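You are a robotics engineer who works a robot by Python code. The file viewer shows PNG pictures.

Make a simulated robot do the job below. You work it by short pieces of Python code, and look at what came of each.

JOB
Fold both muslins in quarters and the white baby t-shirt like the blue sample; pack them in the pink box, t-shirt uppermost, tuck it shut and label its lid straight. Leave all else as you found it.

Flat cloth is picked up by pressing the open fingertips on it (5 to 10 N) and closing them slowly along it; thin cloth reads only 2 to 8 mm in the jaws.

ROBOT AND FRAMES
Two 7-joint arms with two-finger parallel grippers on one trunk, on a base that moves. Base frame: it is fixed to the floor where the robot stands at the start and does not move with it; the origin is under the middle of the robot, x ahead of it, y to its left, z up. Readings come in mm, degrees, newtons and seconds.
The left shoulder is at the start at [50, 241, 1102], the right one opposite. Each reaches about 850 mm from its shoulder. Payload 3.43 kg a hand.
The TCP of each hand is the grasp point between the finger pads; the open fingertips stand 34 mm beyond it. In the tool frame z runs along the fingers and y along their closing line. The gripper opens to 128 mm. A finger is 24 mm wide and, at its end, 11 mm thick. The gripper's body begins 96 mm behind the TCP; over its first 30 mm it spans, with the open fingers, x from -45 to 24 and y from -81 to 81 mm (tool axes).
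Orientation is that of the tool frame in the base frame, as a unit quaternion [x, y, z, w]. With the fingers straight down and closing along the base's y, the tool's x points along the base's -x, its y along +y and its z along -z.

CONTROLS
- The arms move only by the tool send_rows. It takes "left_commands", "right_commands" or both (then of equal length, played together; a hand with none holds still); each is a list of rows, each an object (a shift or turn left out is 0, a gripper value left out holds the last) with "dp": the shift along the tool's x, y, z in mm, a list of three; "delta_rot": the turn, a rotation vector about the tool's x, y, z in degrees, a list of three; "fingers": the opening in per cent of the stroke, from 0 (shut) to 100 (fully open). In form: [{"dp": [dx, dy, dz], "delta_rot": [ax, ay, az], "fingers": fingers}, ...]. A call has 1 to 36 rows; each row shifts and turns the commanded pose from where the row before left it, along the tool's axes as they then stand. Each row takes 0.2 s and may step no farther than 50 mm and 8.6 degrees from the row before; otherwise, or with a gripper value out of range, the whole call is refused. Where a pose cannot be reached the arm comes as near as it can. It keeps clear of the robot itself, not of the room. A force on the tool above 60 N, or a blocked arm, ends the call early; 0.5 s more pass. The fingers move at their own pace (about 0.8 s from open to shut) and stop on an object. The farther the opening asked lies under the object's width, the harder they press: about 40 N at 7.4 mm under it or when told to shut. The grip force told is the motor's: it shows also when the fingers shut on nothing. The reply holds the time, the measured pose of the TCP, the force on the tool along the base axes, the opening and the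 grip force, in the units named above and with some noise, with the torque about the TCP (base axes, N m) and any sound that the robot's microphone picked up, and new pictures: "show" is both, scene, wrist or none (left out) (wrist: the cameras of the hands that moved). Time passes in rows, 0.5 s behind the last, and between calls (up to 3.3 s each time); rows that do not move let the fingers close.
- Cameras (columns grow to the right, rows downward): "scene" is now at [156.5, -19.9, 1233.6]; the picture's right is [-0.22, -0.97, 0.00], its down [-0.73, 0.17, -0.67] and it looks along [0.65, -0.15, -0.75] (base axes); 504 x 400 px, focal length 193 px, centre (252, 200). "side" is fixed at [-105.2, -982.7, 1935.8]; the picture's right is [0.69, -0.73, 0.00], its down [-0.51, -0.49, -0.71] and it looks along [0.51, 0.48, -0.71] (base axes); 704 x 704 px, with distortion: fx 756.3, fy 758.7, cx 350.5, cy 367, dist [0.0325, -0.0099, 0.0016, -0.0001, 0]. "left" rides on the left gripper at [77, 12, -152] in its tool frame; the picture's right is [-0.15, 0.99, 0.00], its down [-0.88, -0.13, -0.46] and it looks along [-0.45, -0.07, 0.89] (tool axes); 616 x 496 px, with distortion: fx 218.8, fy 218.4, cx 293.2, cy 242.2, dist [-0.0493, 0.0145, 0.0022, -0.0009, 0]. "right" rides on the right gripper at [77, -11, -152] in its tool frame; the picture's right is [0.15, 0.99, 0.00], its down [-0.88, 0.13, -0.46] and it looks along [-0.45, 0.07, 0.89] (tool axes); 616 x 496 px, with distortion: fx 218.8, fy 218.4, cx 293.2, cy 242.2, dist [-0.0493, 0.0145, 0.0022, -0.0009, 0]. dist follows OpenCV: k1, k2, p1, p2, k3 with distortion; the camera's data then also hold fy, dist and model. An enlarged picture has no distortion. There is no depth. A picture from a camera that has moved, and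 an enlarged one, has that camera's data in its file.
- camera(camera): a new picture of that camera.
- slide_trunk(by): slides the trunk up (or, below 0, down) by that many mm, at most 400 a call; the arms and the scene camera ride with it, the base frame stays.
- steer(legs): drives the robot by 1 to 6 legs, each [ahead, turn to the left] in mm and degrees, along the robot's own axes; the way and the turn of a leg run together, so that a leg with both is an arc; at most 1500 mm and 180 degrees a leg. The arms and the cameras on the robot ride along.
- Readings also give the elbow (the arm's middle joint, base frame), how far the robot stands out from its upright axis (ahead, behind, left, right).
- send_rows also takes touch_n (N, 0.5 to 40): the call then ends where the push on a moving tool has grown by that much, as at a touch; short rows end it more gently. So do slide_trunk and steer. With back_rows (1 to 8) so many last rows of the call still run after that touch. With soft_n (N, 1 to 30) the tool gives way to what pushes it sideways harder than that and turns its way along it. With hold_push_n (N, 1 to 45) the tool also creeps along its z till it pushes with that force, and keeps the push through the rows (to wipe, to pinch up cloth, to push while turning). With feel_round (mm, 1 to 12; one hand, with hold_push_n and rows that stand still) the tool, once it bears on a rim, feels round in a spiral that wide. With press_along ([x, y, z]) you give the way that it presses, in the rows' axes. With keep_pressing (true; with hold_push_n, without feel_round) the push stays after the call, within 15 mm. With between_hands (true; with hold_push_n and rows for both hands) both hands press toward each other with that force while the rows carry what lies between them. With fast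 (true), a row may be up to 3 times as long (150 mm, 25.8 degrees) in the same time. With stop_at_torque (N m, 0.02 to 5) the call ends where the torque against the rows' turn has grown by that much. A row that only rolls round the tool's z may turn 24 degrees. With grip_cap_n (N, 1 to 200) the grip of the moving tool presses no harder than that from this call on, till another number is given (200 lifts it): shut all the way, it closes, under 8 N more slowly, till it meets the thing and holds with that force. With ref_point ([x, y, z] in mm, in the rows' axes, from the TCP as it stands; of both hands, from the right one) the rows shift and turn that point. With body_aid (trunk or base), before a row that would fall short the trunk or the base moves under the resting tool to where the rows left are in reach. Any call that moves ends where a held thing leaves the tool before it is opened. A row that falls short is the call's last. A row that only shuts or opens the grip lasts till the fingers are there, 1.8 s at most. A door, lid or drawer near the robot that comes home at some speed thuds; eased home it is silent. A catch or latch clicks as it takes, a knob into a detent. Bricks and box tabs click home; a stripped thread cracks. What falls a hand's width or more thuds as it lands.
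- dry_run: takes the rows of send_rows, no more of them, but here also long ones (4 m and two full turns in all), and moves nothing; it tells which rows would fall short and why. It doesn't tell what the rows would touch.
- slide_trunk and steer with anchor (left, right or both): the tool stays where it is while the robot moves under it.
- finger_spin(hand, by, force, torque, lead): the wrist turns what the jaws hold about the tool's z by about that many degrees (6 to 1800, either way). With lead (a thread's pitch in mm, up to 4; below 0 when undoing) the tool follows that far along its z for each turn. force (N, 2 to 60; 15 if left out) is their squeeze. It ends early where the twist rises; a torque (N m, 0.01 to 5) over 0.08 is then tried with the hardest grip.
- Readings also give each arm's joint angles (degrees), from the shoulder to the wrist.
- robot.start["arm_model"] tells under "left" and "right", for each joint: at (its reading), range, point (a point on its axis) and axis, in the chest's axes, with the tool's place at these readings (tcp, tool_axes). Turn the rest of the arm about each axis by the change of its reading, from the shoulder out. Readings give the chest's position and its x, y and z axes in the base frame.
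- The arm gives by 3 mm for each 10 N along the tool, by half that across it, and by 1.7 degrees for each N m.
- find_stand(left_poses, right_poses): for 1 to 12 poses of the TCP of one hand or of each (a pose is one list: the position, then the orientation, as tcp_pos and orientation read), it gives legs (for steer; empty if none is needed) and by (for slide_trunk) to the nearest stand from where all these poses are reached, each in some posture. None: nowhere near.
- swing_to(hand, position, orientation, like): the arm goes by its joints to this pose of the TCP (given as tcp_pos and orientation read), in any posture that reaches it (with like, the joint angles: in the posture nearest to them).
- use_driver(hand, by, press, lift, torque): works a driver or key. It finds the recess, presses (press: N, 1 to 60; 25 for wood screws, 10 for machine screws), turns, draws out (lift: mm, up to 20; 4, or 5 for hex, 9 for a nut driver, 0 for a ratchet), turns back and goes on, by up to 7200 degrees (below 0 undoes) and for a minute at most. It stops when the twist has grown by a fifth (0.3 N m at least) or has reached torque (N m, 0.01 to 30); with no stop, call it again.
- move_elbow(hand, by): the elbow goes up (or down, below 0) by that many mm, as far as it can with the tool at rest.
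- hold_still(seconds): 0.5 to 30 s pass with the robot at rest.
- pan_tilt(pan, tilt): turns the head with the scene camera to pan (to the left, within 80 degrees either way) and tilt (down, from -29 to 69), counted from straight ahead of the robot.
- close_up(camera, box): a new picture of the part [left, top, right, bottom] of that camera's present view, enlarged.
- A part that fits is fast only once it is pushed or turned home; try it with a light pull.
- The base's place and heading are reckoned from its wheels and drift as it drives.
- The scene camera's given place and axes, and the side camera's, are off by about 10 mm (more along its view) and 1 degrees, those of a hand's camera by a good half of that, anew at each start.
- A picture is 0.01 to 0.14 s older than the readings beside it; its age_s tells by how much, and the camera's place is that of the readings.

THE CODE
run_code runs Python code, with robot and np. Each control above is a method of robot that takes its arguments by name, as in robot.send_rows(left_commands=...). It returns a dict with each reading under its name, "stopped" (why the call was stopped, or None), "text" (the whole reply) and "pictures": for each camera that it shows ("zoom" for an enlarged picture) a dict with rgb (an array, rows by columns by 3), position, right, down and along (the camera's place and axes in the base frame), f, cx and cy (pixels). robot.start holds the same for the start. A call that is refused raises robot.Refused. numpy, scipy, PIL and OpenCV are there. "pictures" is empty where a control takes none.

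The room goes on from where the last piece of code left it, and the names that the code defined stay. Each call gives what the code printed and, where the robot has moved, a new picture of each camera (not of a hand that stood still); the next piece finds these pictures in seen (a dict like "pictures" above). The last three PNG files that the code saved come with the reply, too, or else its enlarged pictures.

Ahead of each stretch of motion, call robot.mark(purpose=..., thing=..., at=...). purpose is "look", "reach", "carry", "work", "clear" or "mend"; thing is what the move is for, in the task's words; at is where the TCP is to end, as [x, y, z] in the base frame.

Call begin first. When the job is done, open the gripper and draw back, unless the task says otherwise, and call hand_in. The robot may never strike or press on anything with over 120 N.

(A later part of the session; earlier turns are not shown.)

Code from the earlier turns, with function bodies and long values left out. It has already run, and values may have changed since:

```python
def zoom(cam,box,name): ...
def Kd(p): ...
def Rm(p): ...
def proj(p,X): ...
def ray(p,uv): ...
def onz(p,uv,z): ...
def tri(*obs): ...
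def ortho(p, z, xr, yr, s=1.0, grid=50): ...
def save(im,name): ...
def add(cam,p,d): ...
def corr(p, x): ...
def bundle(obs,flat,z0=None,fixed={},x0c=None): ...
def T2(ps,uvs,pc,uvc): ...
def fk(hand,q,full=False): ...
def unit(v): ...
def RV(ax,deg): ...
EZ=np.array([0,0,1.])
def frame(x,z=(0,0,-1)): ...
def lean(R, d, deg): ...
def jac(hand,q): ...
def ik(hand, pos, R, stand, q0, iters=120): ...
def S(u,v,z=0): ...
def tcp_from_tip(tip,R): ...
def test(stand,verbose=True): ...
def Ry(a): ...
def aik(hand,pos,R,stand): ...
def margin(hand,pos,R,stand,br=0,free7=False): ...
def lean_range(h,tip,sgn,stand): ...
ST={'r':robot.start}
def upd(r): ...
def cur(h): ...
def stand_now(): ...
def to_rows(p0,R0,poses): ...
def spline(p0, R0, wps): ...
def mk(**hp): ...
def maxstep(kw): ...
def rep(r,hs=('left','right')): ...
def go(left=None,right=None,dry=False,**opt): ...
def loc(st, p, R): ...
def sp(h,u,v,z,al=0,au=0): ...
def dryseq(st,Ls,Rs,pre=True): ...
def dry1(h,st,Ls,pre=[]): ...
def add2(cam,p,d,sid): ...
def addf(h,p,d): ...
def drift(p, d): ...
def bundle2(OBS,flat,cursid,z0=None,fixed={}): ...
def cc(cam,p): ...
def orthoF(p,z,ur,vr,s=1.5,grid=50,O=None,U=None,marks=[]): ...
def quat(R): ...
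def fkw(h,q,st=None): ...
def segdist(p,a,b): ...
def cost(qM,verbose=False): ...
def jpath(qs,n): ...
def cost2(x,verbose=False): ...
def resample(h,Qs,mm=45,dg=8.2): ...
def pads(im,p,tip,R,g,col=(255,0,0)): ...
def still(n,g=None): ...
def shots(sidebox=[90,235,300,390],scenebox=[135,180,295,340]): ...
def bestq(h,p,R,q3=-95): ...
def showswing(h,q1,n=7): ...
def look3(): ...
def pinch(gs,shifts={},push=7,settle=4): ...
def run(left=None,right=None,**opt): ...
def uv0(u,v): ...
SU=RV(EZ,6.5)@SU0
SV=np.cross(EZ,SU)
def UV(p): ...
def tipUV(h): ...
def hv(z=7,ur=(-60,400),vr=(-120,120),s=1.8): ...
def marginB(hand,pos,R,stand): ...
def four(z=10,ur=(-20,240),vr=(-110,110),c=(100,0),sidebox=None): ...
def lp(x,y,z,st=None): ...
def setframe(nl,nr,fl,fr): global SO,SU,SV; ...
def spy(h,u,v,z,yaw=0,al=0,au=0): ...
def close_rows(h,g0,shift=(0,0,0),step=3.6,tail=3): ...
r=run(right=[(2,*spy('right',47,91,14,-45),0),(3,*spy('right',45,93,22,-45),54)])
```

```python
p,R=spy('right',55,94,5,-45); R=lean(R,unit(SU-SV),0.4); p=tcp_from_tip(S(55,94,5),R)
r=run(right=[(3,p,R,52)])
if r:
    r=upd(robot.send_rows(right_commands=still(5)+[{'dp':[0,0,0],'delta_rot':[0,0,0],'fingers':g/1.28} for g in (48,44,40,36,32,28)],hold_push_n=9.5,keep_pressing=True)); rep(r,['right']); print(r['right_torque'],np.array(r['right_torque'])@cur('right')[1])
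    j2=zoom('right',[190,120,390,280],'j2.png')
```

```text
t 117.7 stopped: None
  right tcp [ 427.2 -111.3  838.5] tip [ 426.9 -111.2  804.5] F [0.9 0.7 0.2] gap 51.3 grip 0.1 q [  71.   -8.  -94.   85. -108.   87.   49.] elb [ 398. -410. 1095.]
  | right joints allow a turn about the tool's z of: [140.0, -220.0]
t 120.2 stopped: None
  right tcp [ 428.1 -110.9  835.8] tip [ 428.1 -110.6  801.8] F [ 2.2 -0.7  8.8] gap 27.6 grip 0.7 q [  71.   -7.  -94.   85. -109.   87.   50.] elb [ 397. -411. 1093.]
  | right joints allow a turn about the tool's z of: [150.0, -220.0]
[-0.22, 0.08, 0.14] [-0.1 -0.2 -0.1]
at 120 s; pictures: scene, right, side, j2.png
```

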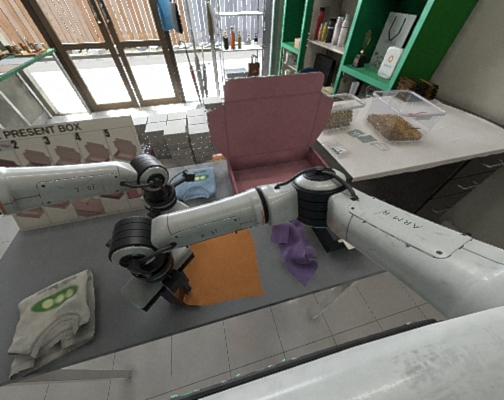

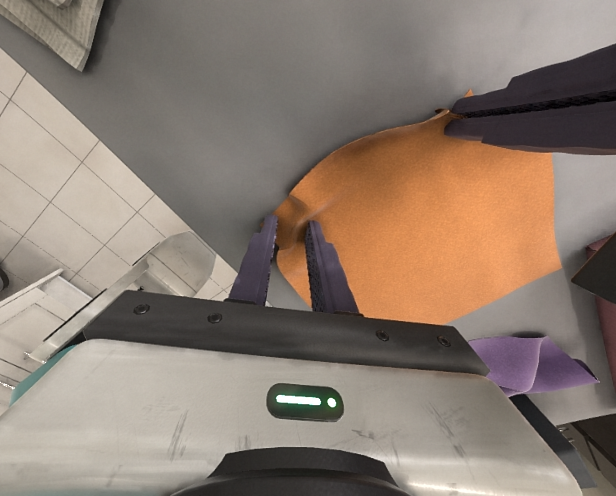

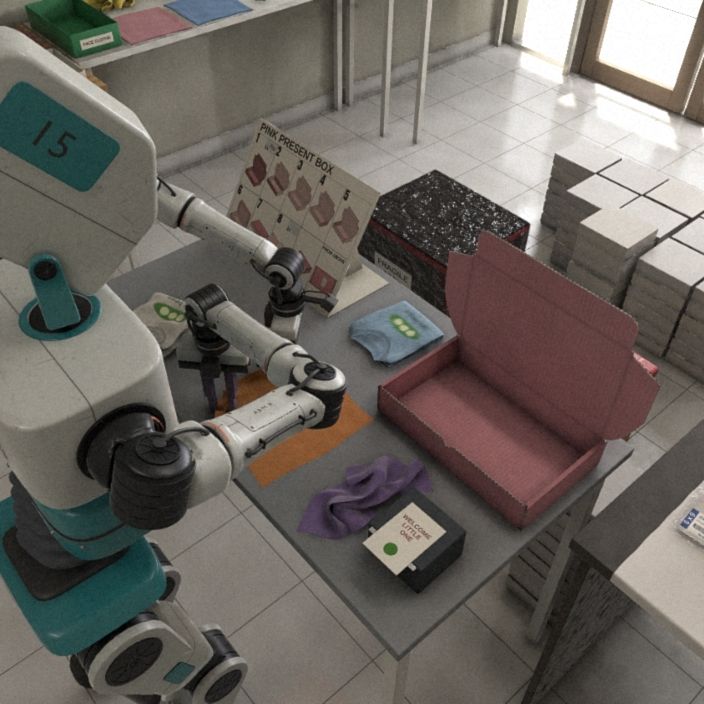

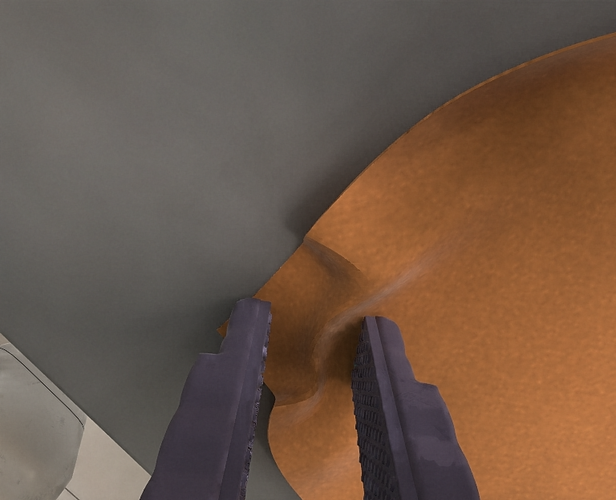

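```python
r=upd(robot.send_rows(right_commands=[{'dp':[0,0,0],'delta_rot':[0,0,0],'fingers':g/1.28} for g in (24,20,16,12,8,0)]+still(2,0),hold_push_n=8)); rep(r,['right'])
if r['right_finger_gap']>1:
    tl,tr=tipUV('left'),tipUV('right'); print(tl,tr)
    robot.mark(purpose='work',thing='orange muslin, fold in half',at=sp('left',225,-45,20,-8)[0].tolist())
    r=run(left=[(1,*spy('left',221,91,7,45)),(3,*spy('left',222,76,42,45)),(4,*spy('left',224,22,70,45,-3)),(3,*spy('left',226,-22,52,45,-6)),(3,*spy('left',227,-42,26,45,-9))],
      right=[(1,*spy('right',56,94,7,-45)),(3,*spy('right',57,78,42,-45,-10)),(4,*spy('right',58,20,70,-45,-26)),(3,*spy('right',59,-26,52,-45,-38)),(3,*spy('right',60,-50,26,-45,-46))])
    P=four(3,(-20,300),(-160,160))
```

```text
t 123.3 stopped: None
  right tcp [ 429.5 -111.4  835.8] tip [ 429.5 -111.1  801.8] F [ 4.2 -0.3  8.3] gap 2.3 grip 25.7 q [  71.   -7.  -94.   85. -109.   86.   50.] elb [ 397. -412. 1093.]
  | right joints allow a turn about the tool's z of: [150.0, -220.0]
[218.9  90.9   1.8] [57.4 94.3  2.3]
t 126.6 stopped: None
  left tcp [ 579.6 -271.1  854.7] tip [ 580.  -265.7  821.1] F [-5.9  0.  -0.5] gap 2.5 grip 8.9 q [  88.   -7. -110.   57.  -84.   80.   18.] elb [ 455.  -48. 1176.]
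  right tcp [ 414.6 -280.4  846. ] tip [ 417.6 -256.2  822.3] F [ 5.5 -0.4  0.6] gap 2.3 grip 26.0 q [ 50.  54. -80. 119. -96.  41.   8.] elb [ 229. -693. 1068.]
  | left joints allow a turn about the tool's z of: [190.0, -150.0]
  | right joints allow a turn about the tool's z of: [160.0, -180.0]
at 127 s; pictures: scene, right, left, side, k1.png, k2.png, o1.png
```

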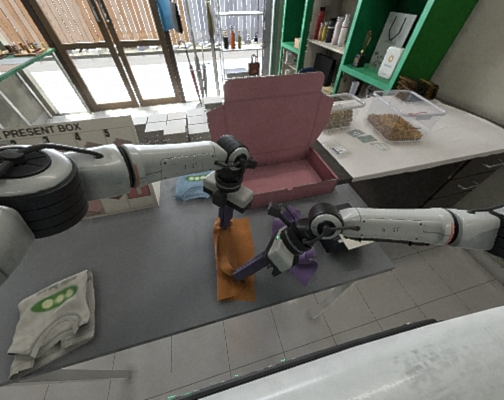

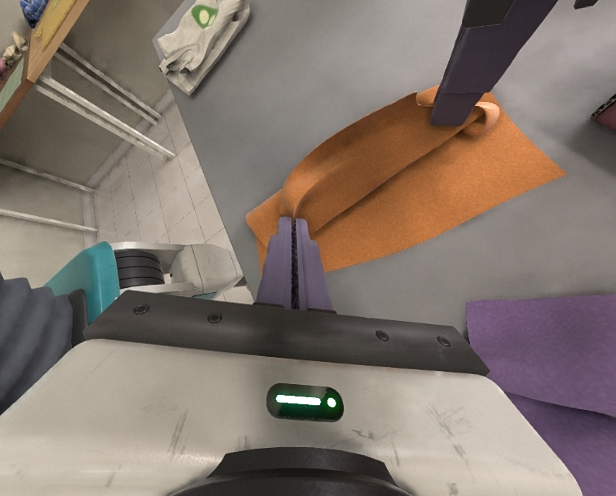

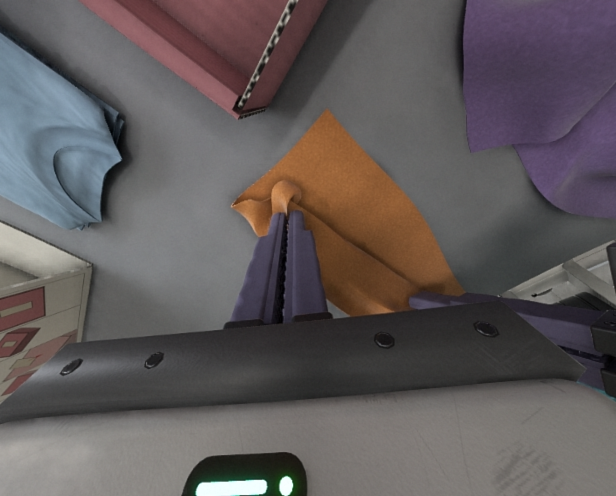

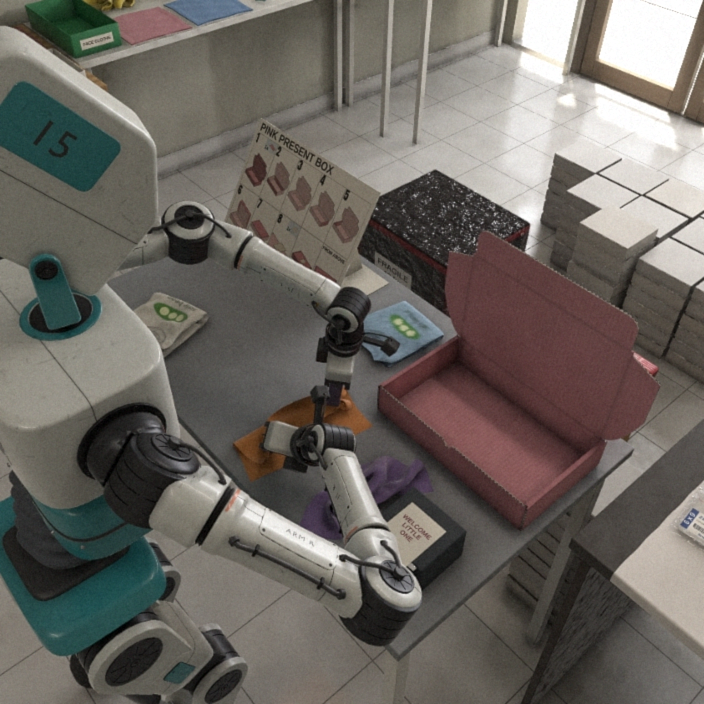

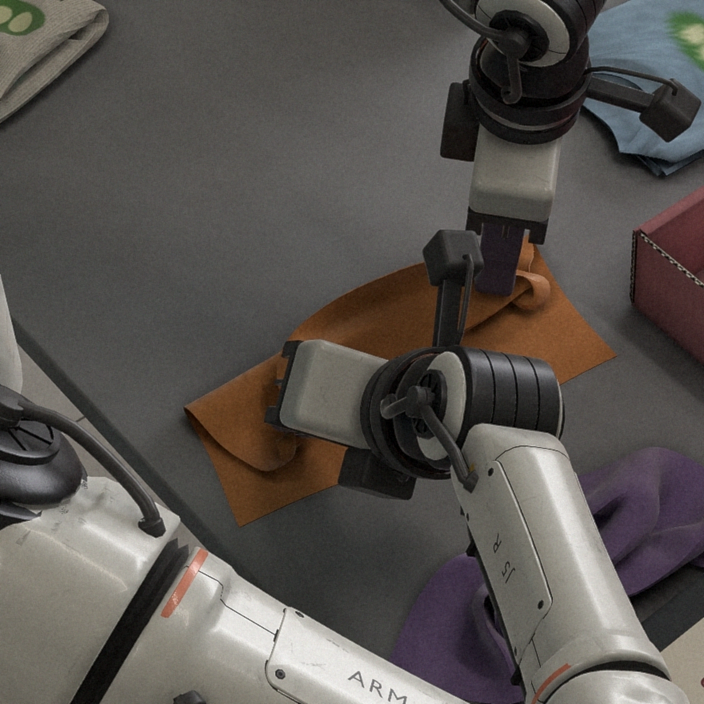

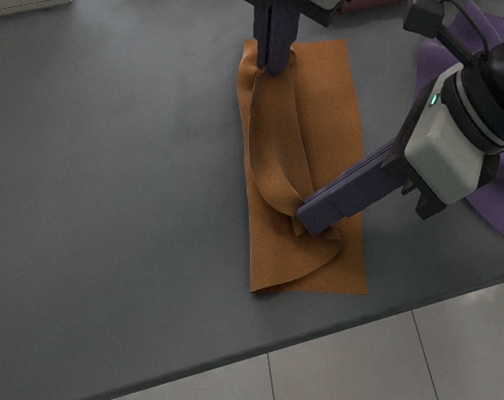

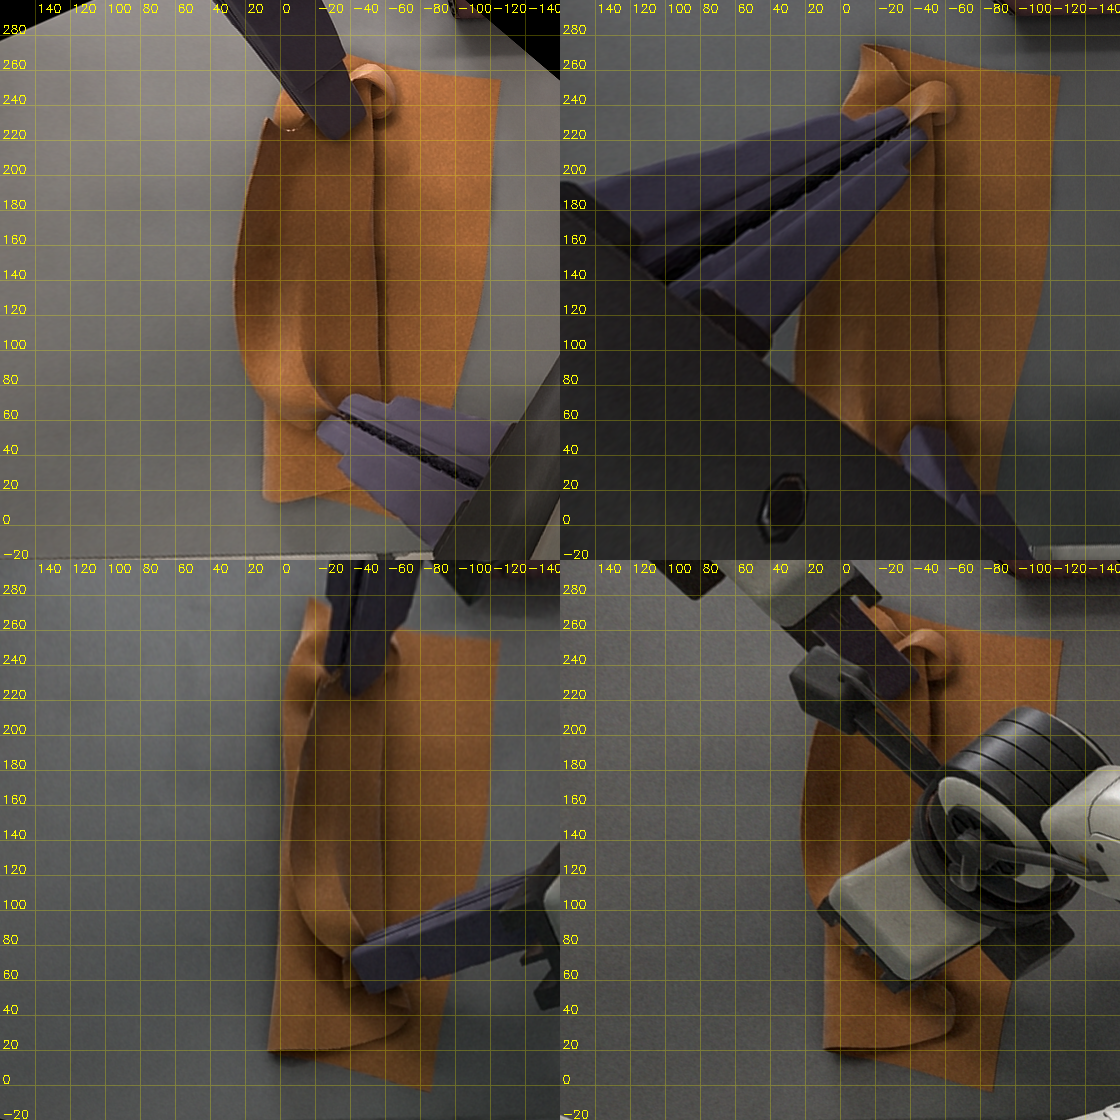

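```python
r=run(left=[(5,*spy('left',221,-42,56,42,-5))],right=[(5,*spy('right',63,-20,56,-48,-38))])
P=four(3,(-20,300),(-160,160))
```

```text
t 128.1 stopped: None
  left tcp [ 576.2 -268.4  888.6] tip [ 576.5 -265.5  854.7] F [-3.2  0.2 -1.3] gap 2.5 grip 8.2 q [  92.   -1. -107.   65.  -83.   80.   17.] elb [ 463.   -19.  1198.1]
  right tcp [ 418.9 -246.6  882.2] tip [ 421.3 -225.8  855.4] F [ 3.3 -1.3  0.5] gap 2.3 grip 26.2 q [  58.   45.  -80.  123. -105.   54.   30.] elb [ 279. -665. 1072.]
  | left joints allow a turn about the tool's z of: [190.0, -170.0]
  | right joints allow a turn about the tool's z of: [170.0, -200.0]
at 128 s; pictures: scene, right, left, side, k1.png, k2.png, o1.png
```

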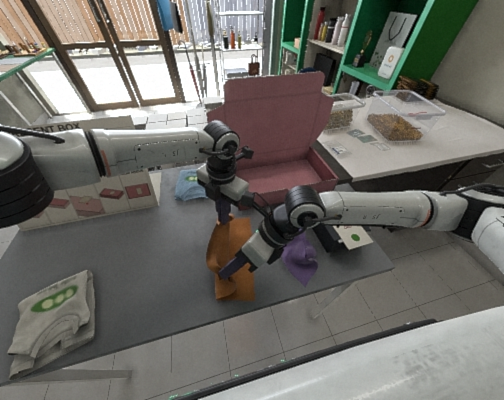

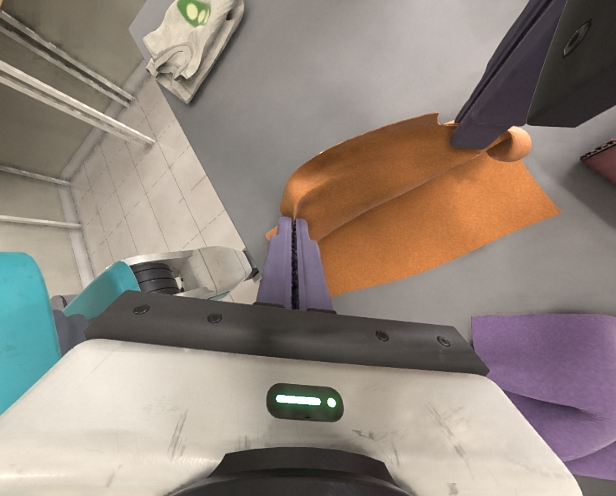

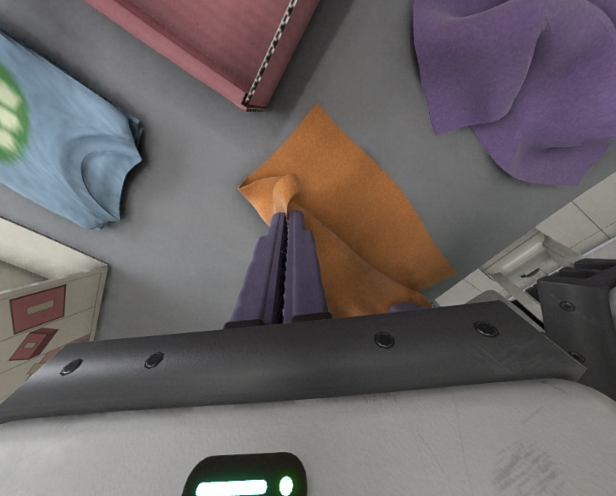

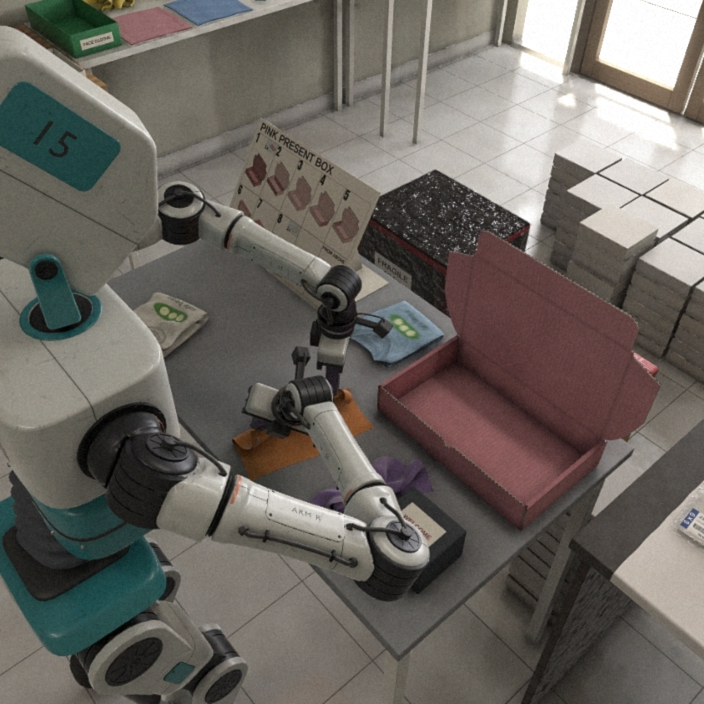

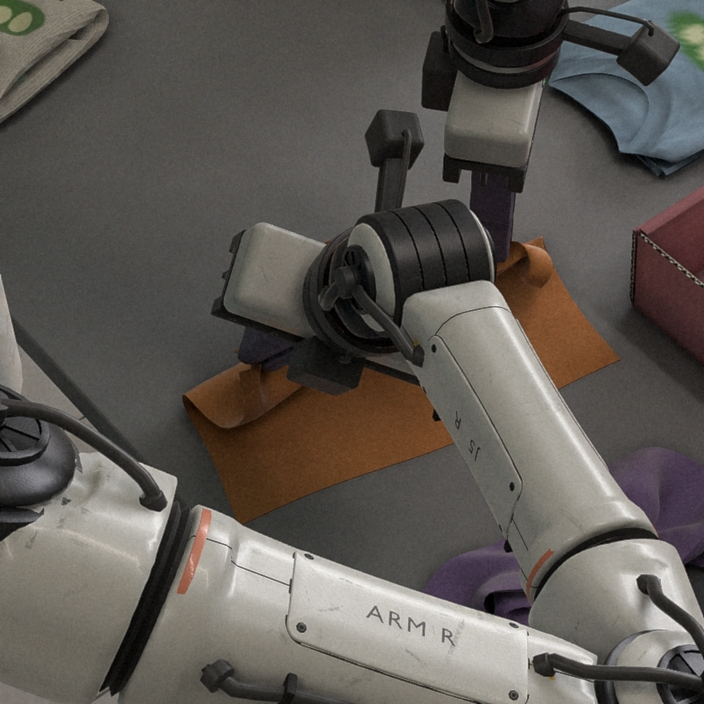

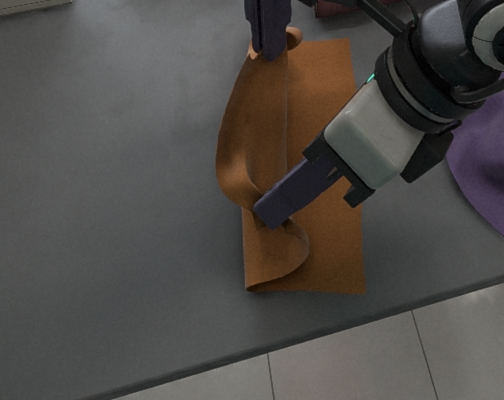

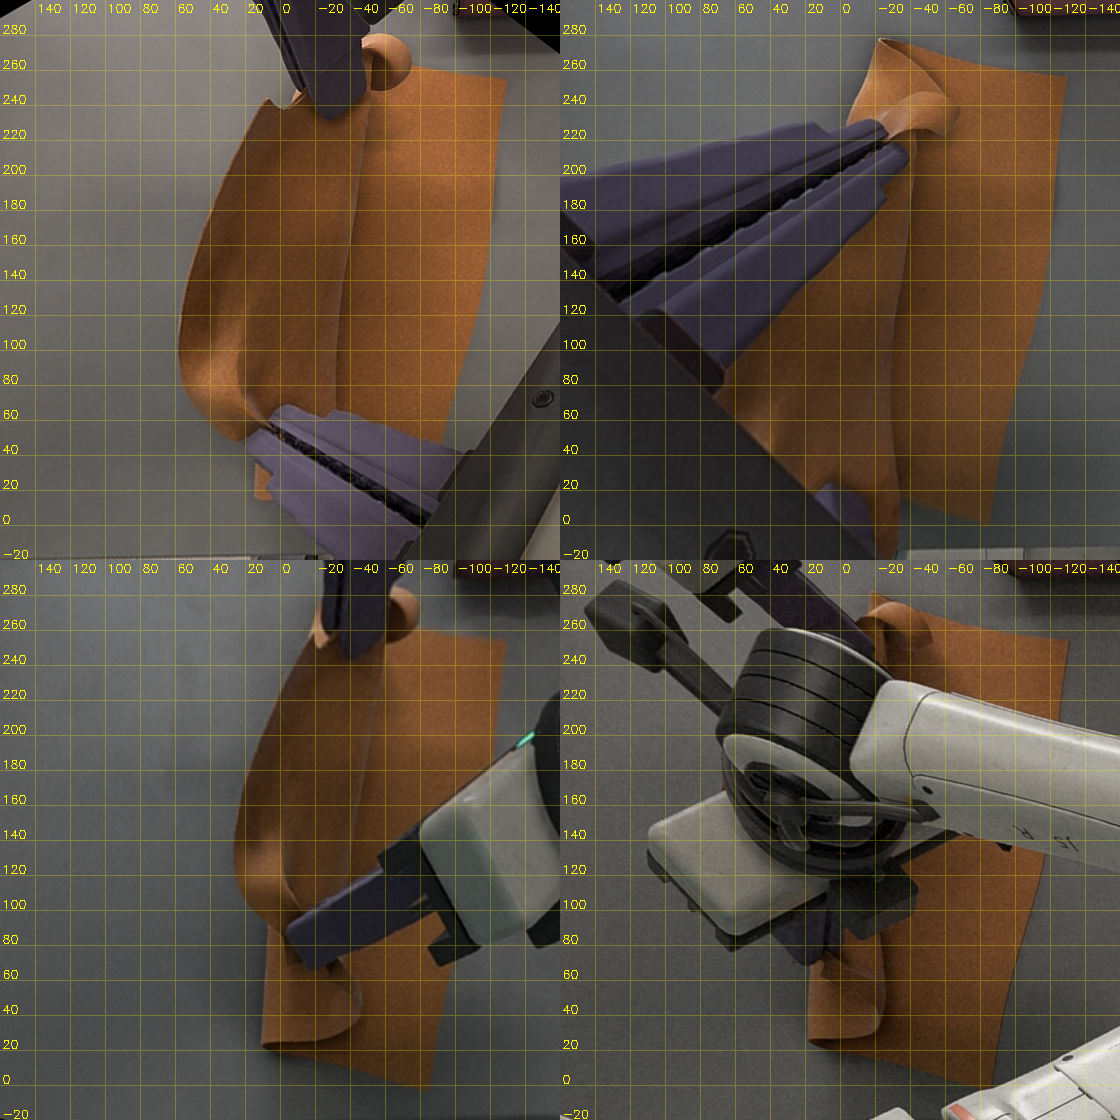

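```python
c1,c2=S(-1,-85),S(256,-129); SU=unit((c2-c1)*[1,1,0]); SV=np.cross(EZ,SU); SO=c1*[1,1,0]
tl,tr=tipUV('left'),tipUV('right'); print(tl,tr)
robot.mark(purpose='mend',thing='orange muslin, first fold',at=sp('left',209,76,24,-8)[0].tolist())
def both(path,ul=209,ur=53):
    return dict(left=[(n,*spy('left',ul,v+4,z,48,al)) for n,v,z,al,ar in path],right=[(n,*spy('right',ur,v,z,-42,ar)) for n,v,z,al,ar in path])
r=run(**both([(4,135,50,0,-26),(3,165,32,0,-20),(4,120,36,-4,-33),(4,76,25,-8,-45)]))
P=four(3,(-30,290),(-60,200))
```

```text
[211.9  80.   55.2] [51.9 74.2 55.9]
t 131.5 stopped: None
  left tcp [ 573.2 -268.7  858.7] tip [ 574.7 -264.3  825. ] F [-2.3  0.9 -0.9] gap 2.5 grip 8.6 q [  89.   -4. -110.   64.  -86.   78.   16.] elb [ 460.  -32. 1184.]
  right tcp [ 414.6 -246.3  848.5] tip [ 421.2 -223.1  824.5] F [ 3.4 -1.   0.3] gap 2.1 grip 25.7 q [  50.   50.  -84.  124. -119.   39.   34.] elb [ 246. -679. 1057.]
  | left joints allow a turn about the tool's z of: [180.0, -160.0]
  | right joints allow a turn about the tool's z of: [180.0, -270.0]
at 131 s; pictures: scene, right, left, side, k1.png, k2.png, o1.png
```

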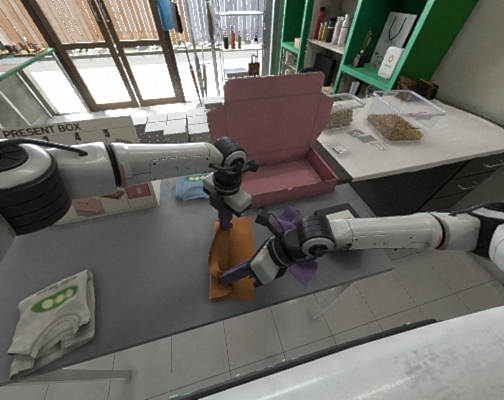

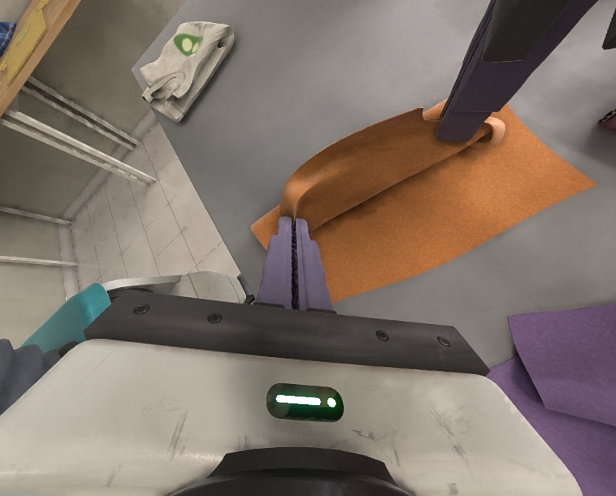

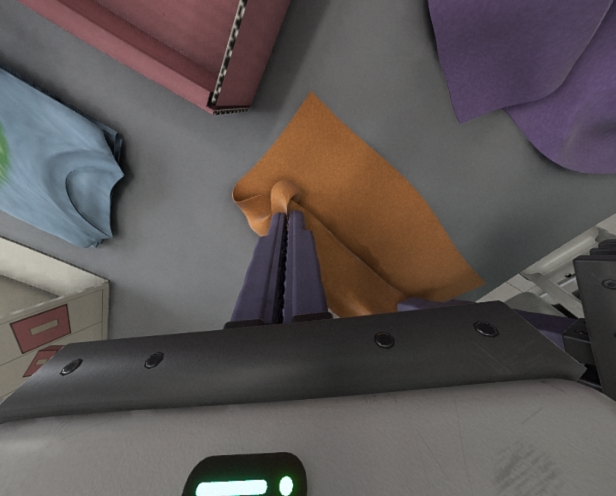

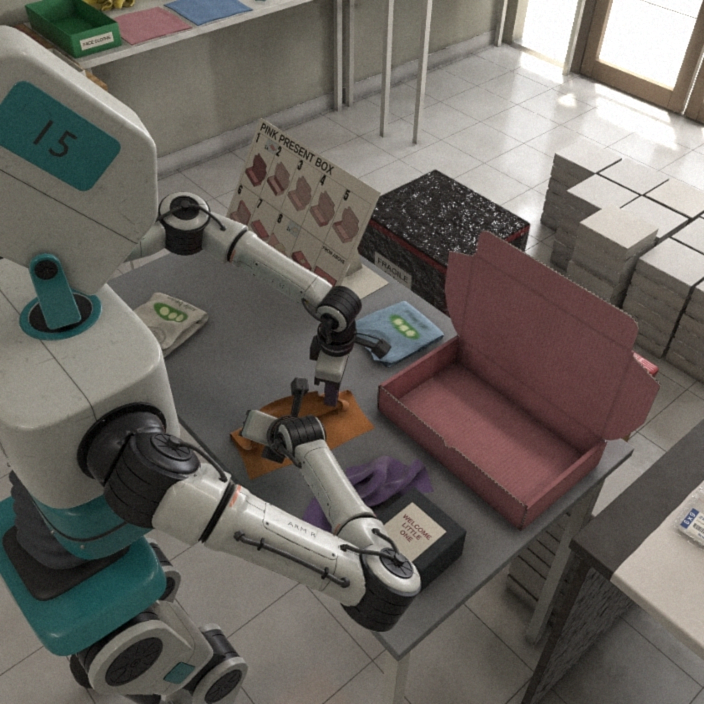

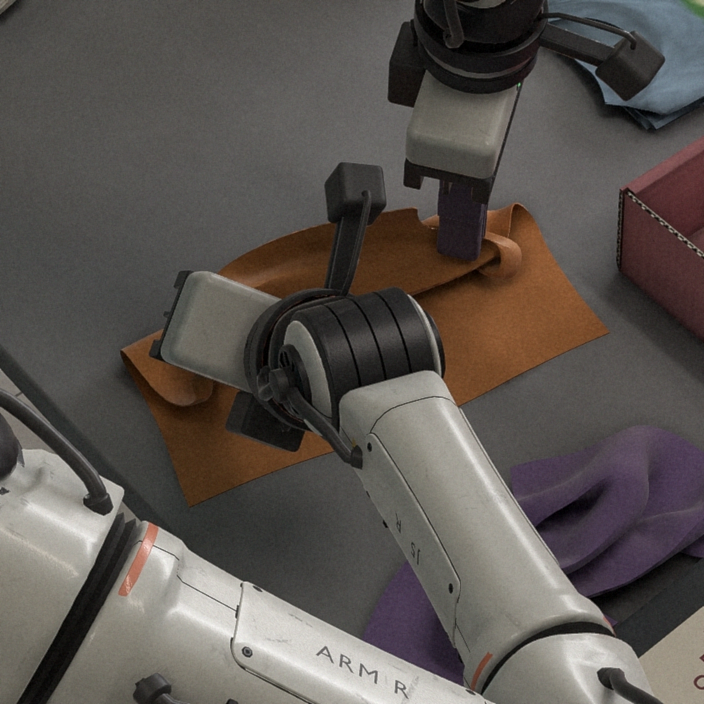

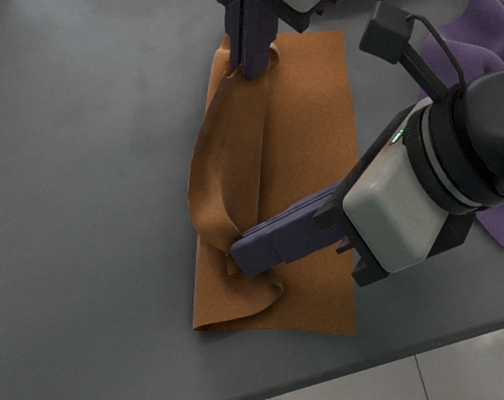

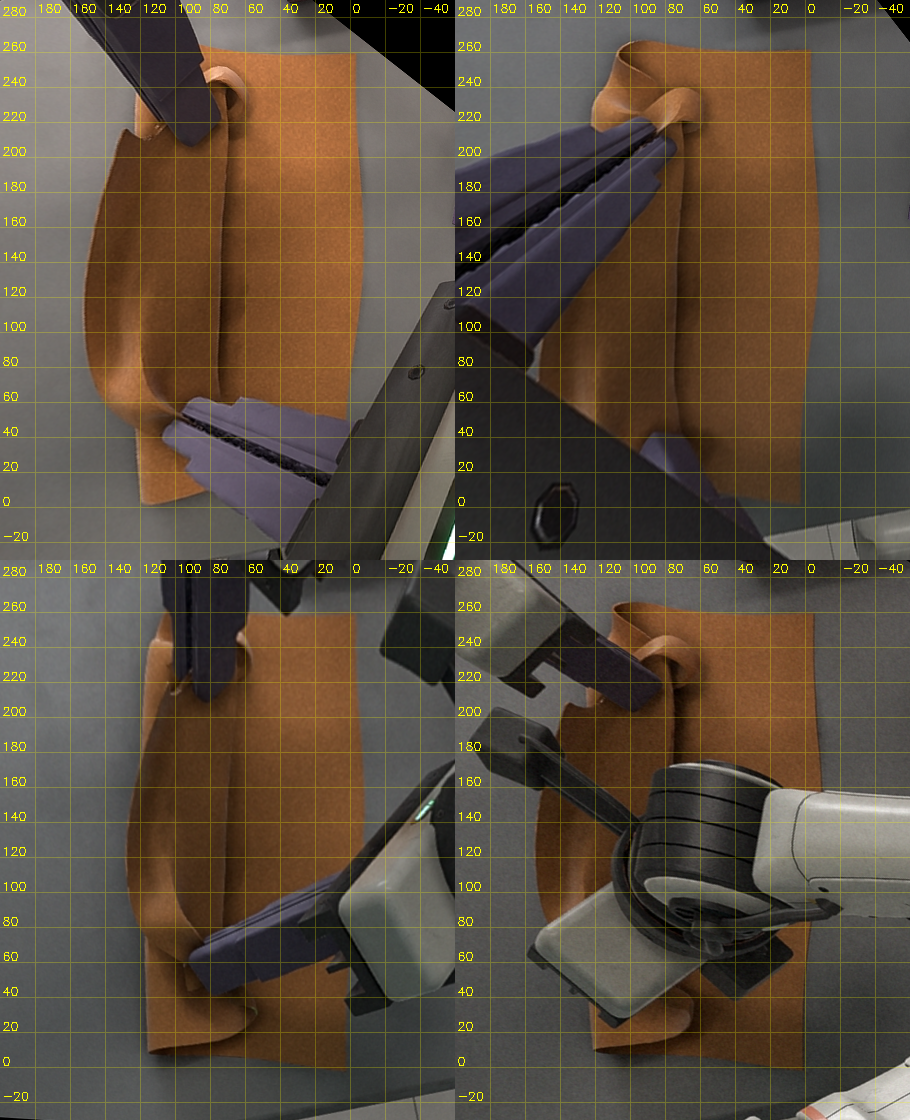

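```python
robot.mark(purpose='work',thing='orange muslin, lay first fold',at=sp('left',209,90,45,0)[0].tolist())
r=run(left=[(3,*spy('left',208,92,27,48,-8)),(3,*spy('left',208,90,30,48,-8),30),(3,*spy('left',210,90,55,45,0),40)],right=[(3,*spy('right',54,87,27,-42,-45)),(3,*spy('right',54,85,30,-42,-45),30),(3,*spy('right',54,78,55,-42,-38),40)])
P=four(3,(-30,290),(-60,200))
```

```text
t 134.2 stopped: None
  left tcp [ 579.  -257.1  888.8] tip [ 579.1 -257.   854.8] F [ 1.1 -0.1 -0.6] gap 39.6 grip 0.0 q [  92.    5. -106.   71.  -83.   76.   10.] elb [ 467.   12. 1197.]
  right tcp [ 417.  -242.3  881.3] tip [ 422.7 -222.2  854.5] F [ 0.   1.1 -0.1] gap 40.0 grip 0.0 q [  58.   45.  -83.  128. -117.   53.   43.] elb [ 278. -666. 1073.]
  | left joints allow a turn about the tool's z of: [180.0, -160.0]
  | right joints allow a turn about the tool's z of: [170.0, -290.0]
at 134 s; pictures: scene, right, left, side, k1.png, k2.png, o1.png
```

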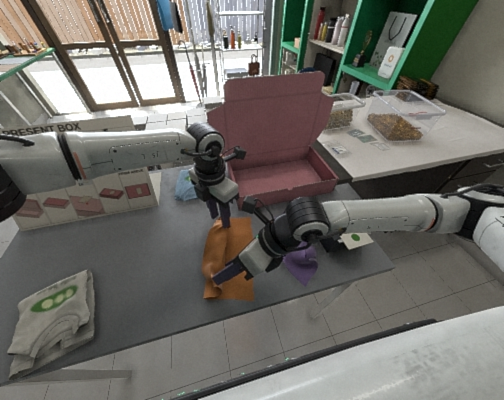

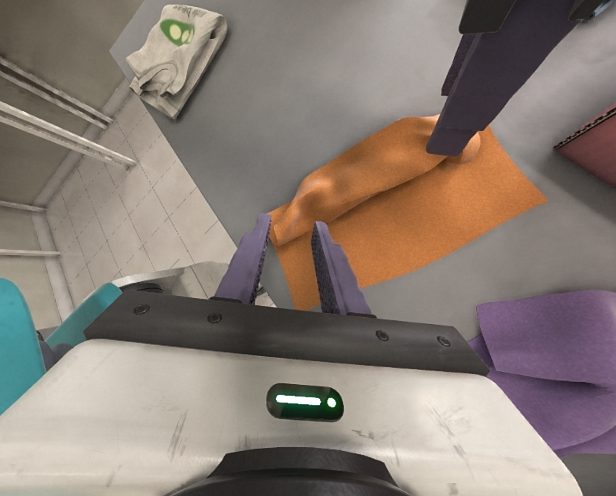

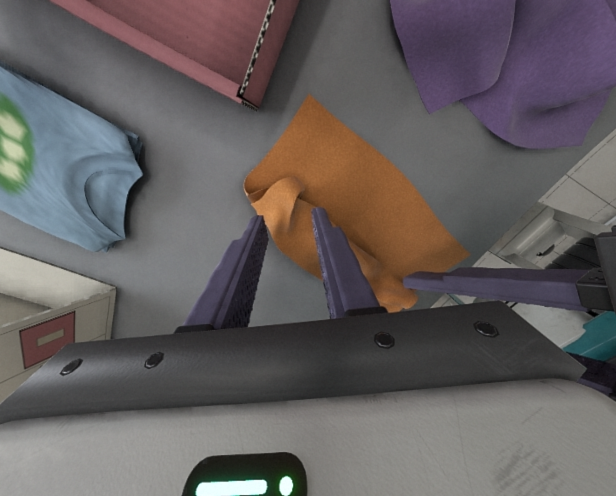

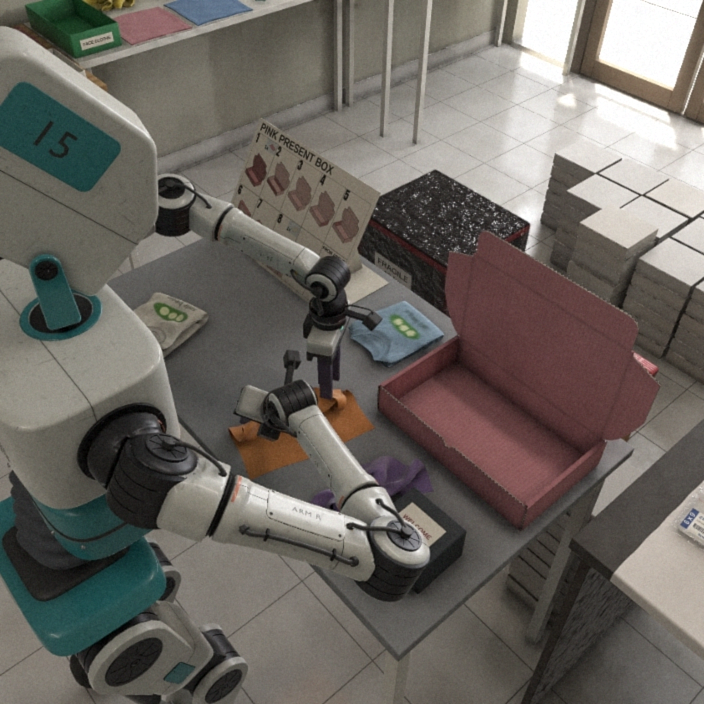

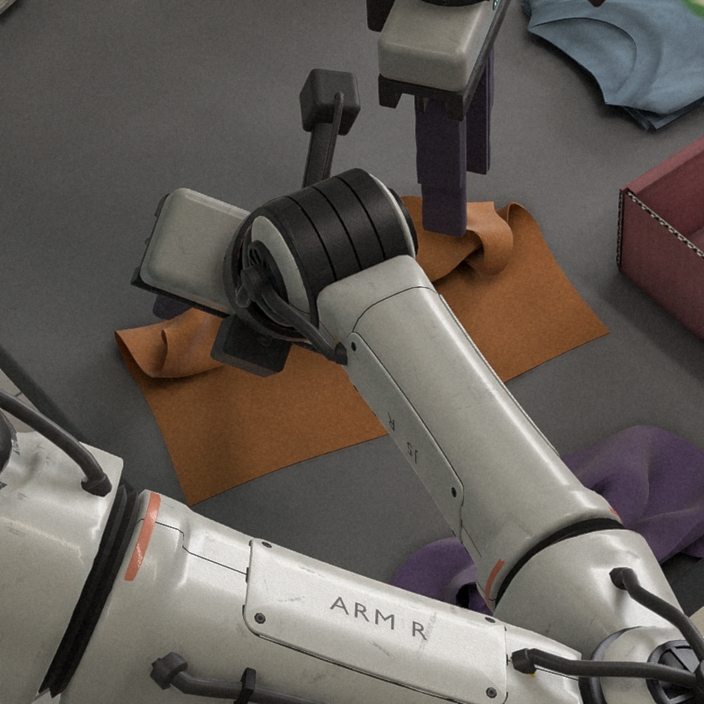

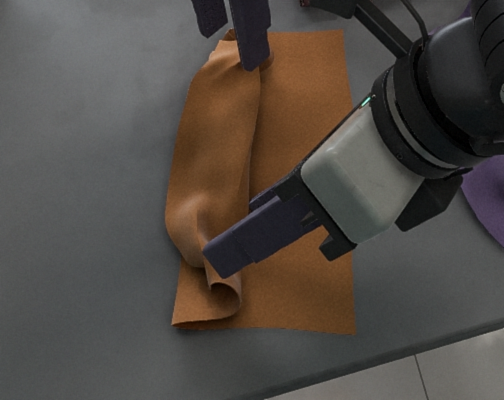

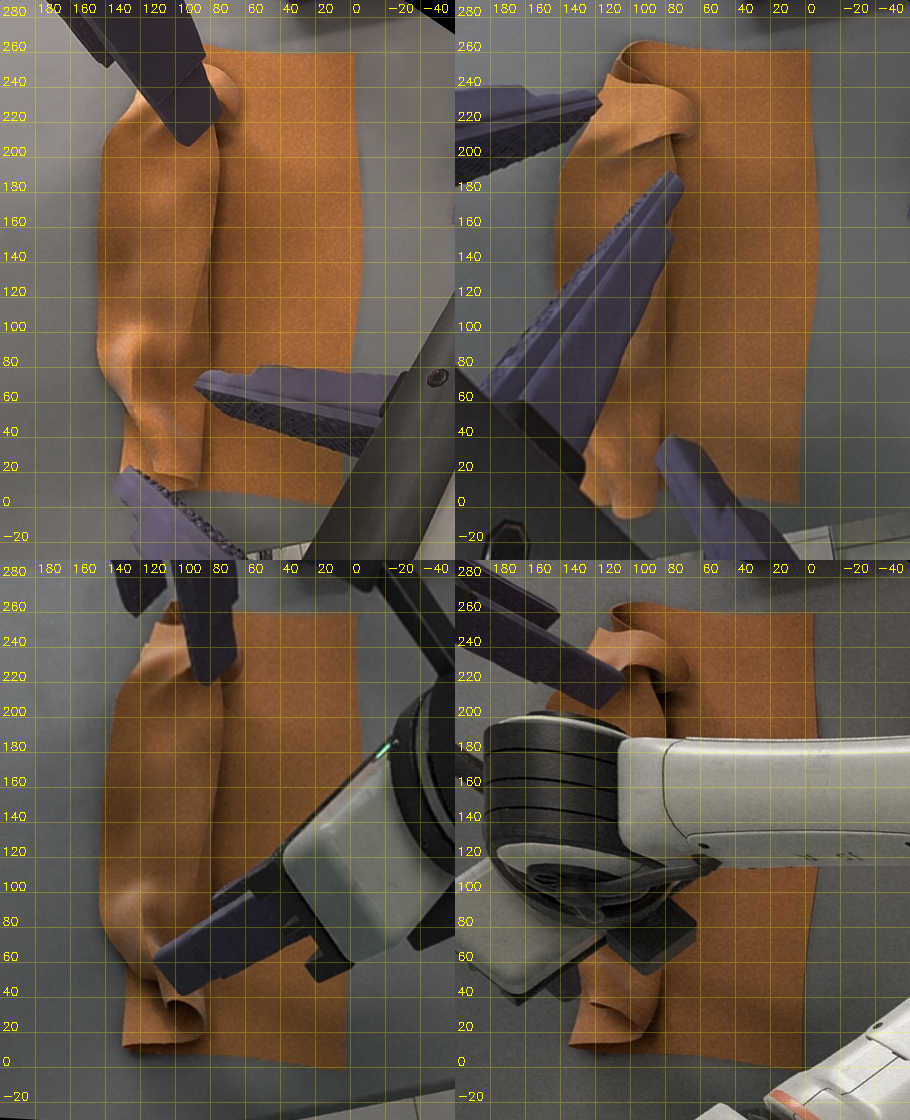

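```python
robot.mark(purpose='work',thing='orange muslin, brush edge flat',at=sp('left',205,-5,8,0)[0].tolist())
Lw=[(4,*spy('left',206,112,38,30,0),20),(3,*spy('left',206,112,9,30,0),20),(4,*spy('left',208,60,7.5,30,0),20),(4,*spy('left',212,0,7,30,0),20),(3,*spy('left',214,-8,50,30,0),20)]
Rw=[(5,*spy('right',52,118,38,-30,-8),20),(2,*spy('right',52,118,10,-30,-8),20),(4,*spy('right',50,62,8.5,-30,-8),20),(4,*spy('right',48,0,8,-30,-8),20),(3,*spy('right',48,-8,50,-30,-8),20)]
r=run(left=Lw,right=Rw)
P=four(3,(-30,290),(-60,200))
```

```text
t 138.3 stopped: None
  left tcp [ 552.7 -349.5  883.4] tip [ 552.9 -349.5  849.4] F [-0.1  0.  -0.9] gap 19.6 grip 0.0 q [  88.  -12. -104.   55.  -84.   78.   -3.] elb [ 446.  -75. 1179.]
  right tcp [ 393.2 -307.8  883.7] tip [ 394.4 -303.2  850. ] F [-0.4 -0.9  0.2] gap 20.0 grip 0.0 q [  74.   37.  -90.  127. -107.   82.   40.] elb [ 333. -636. 1122.]
  | left joints allow a turn about the tool's z of: [160.0, -180.0]
  | right joints allow a turn about the tool's z of: [150.0, -220.0]
at 138 s; pictures: scene, right, left, side, k1.png, k2.png, o1.png
```

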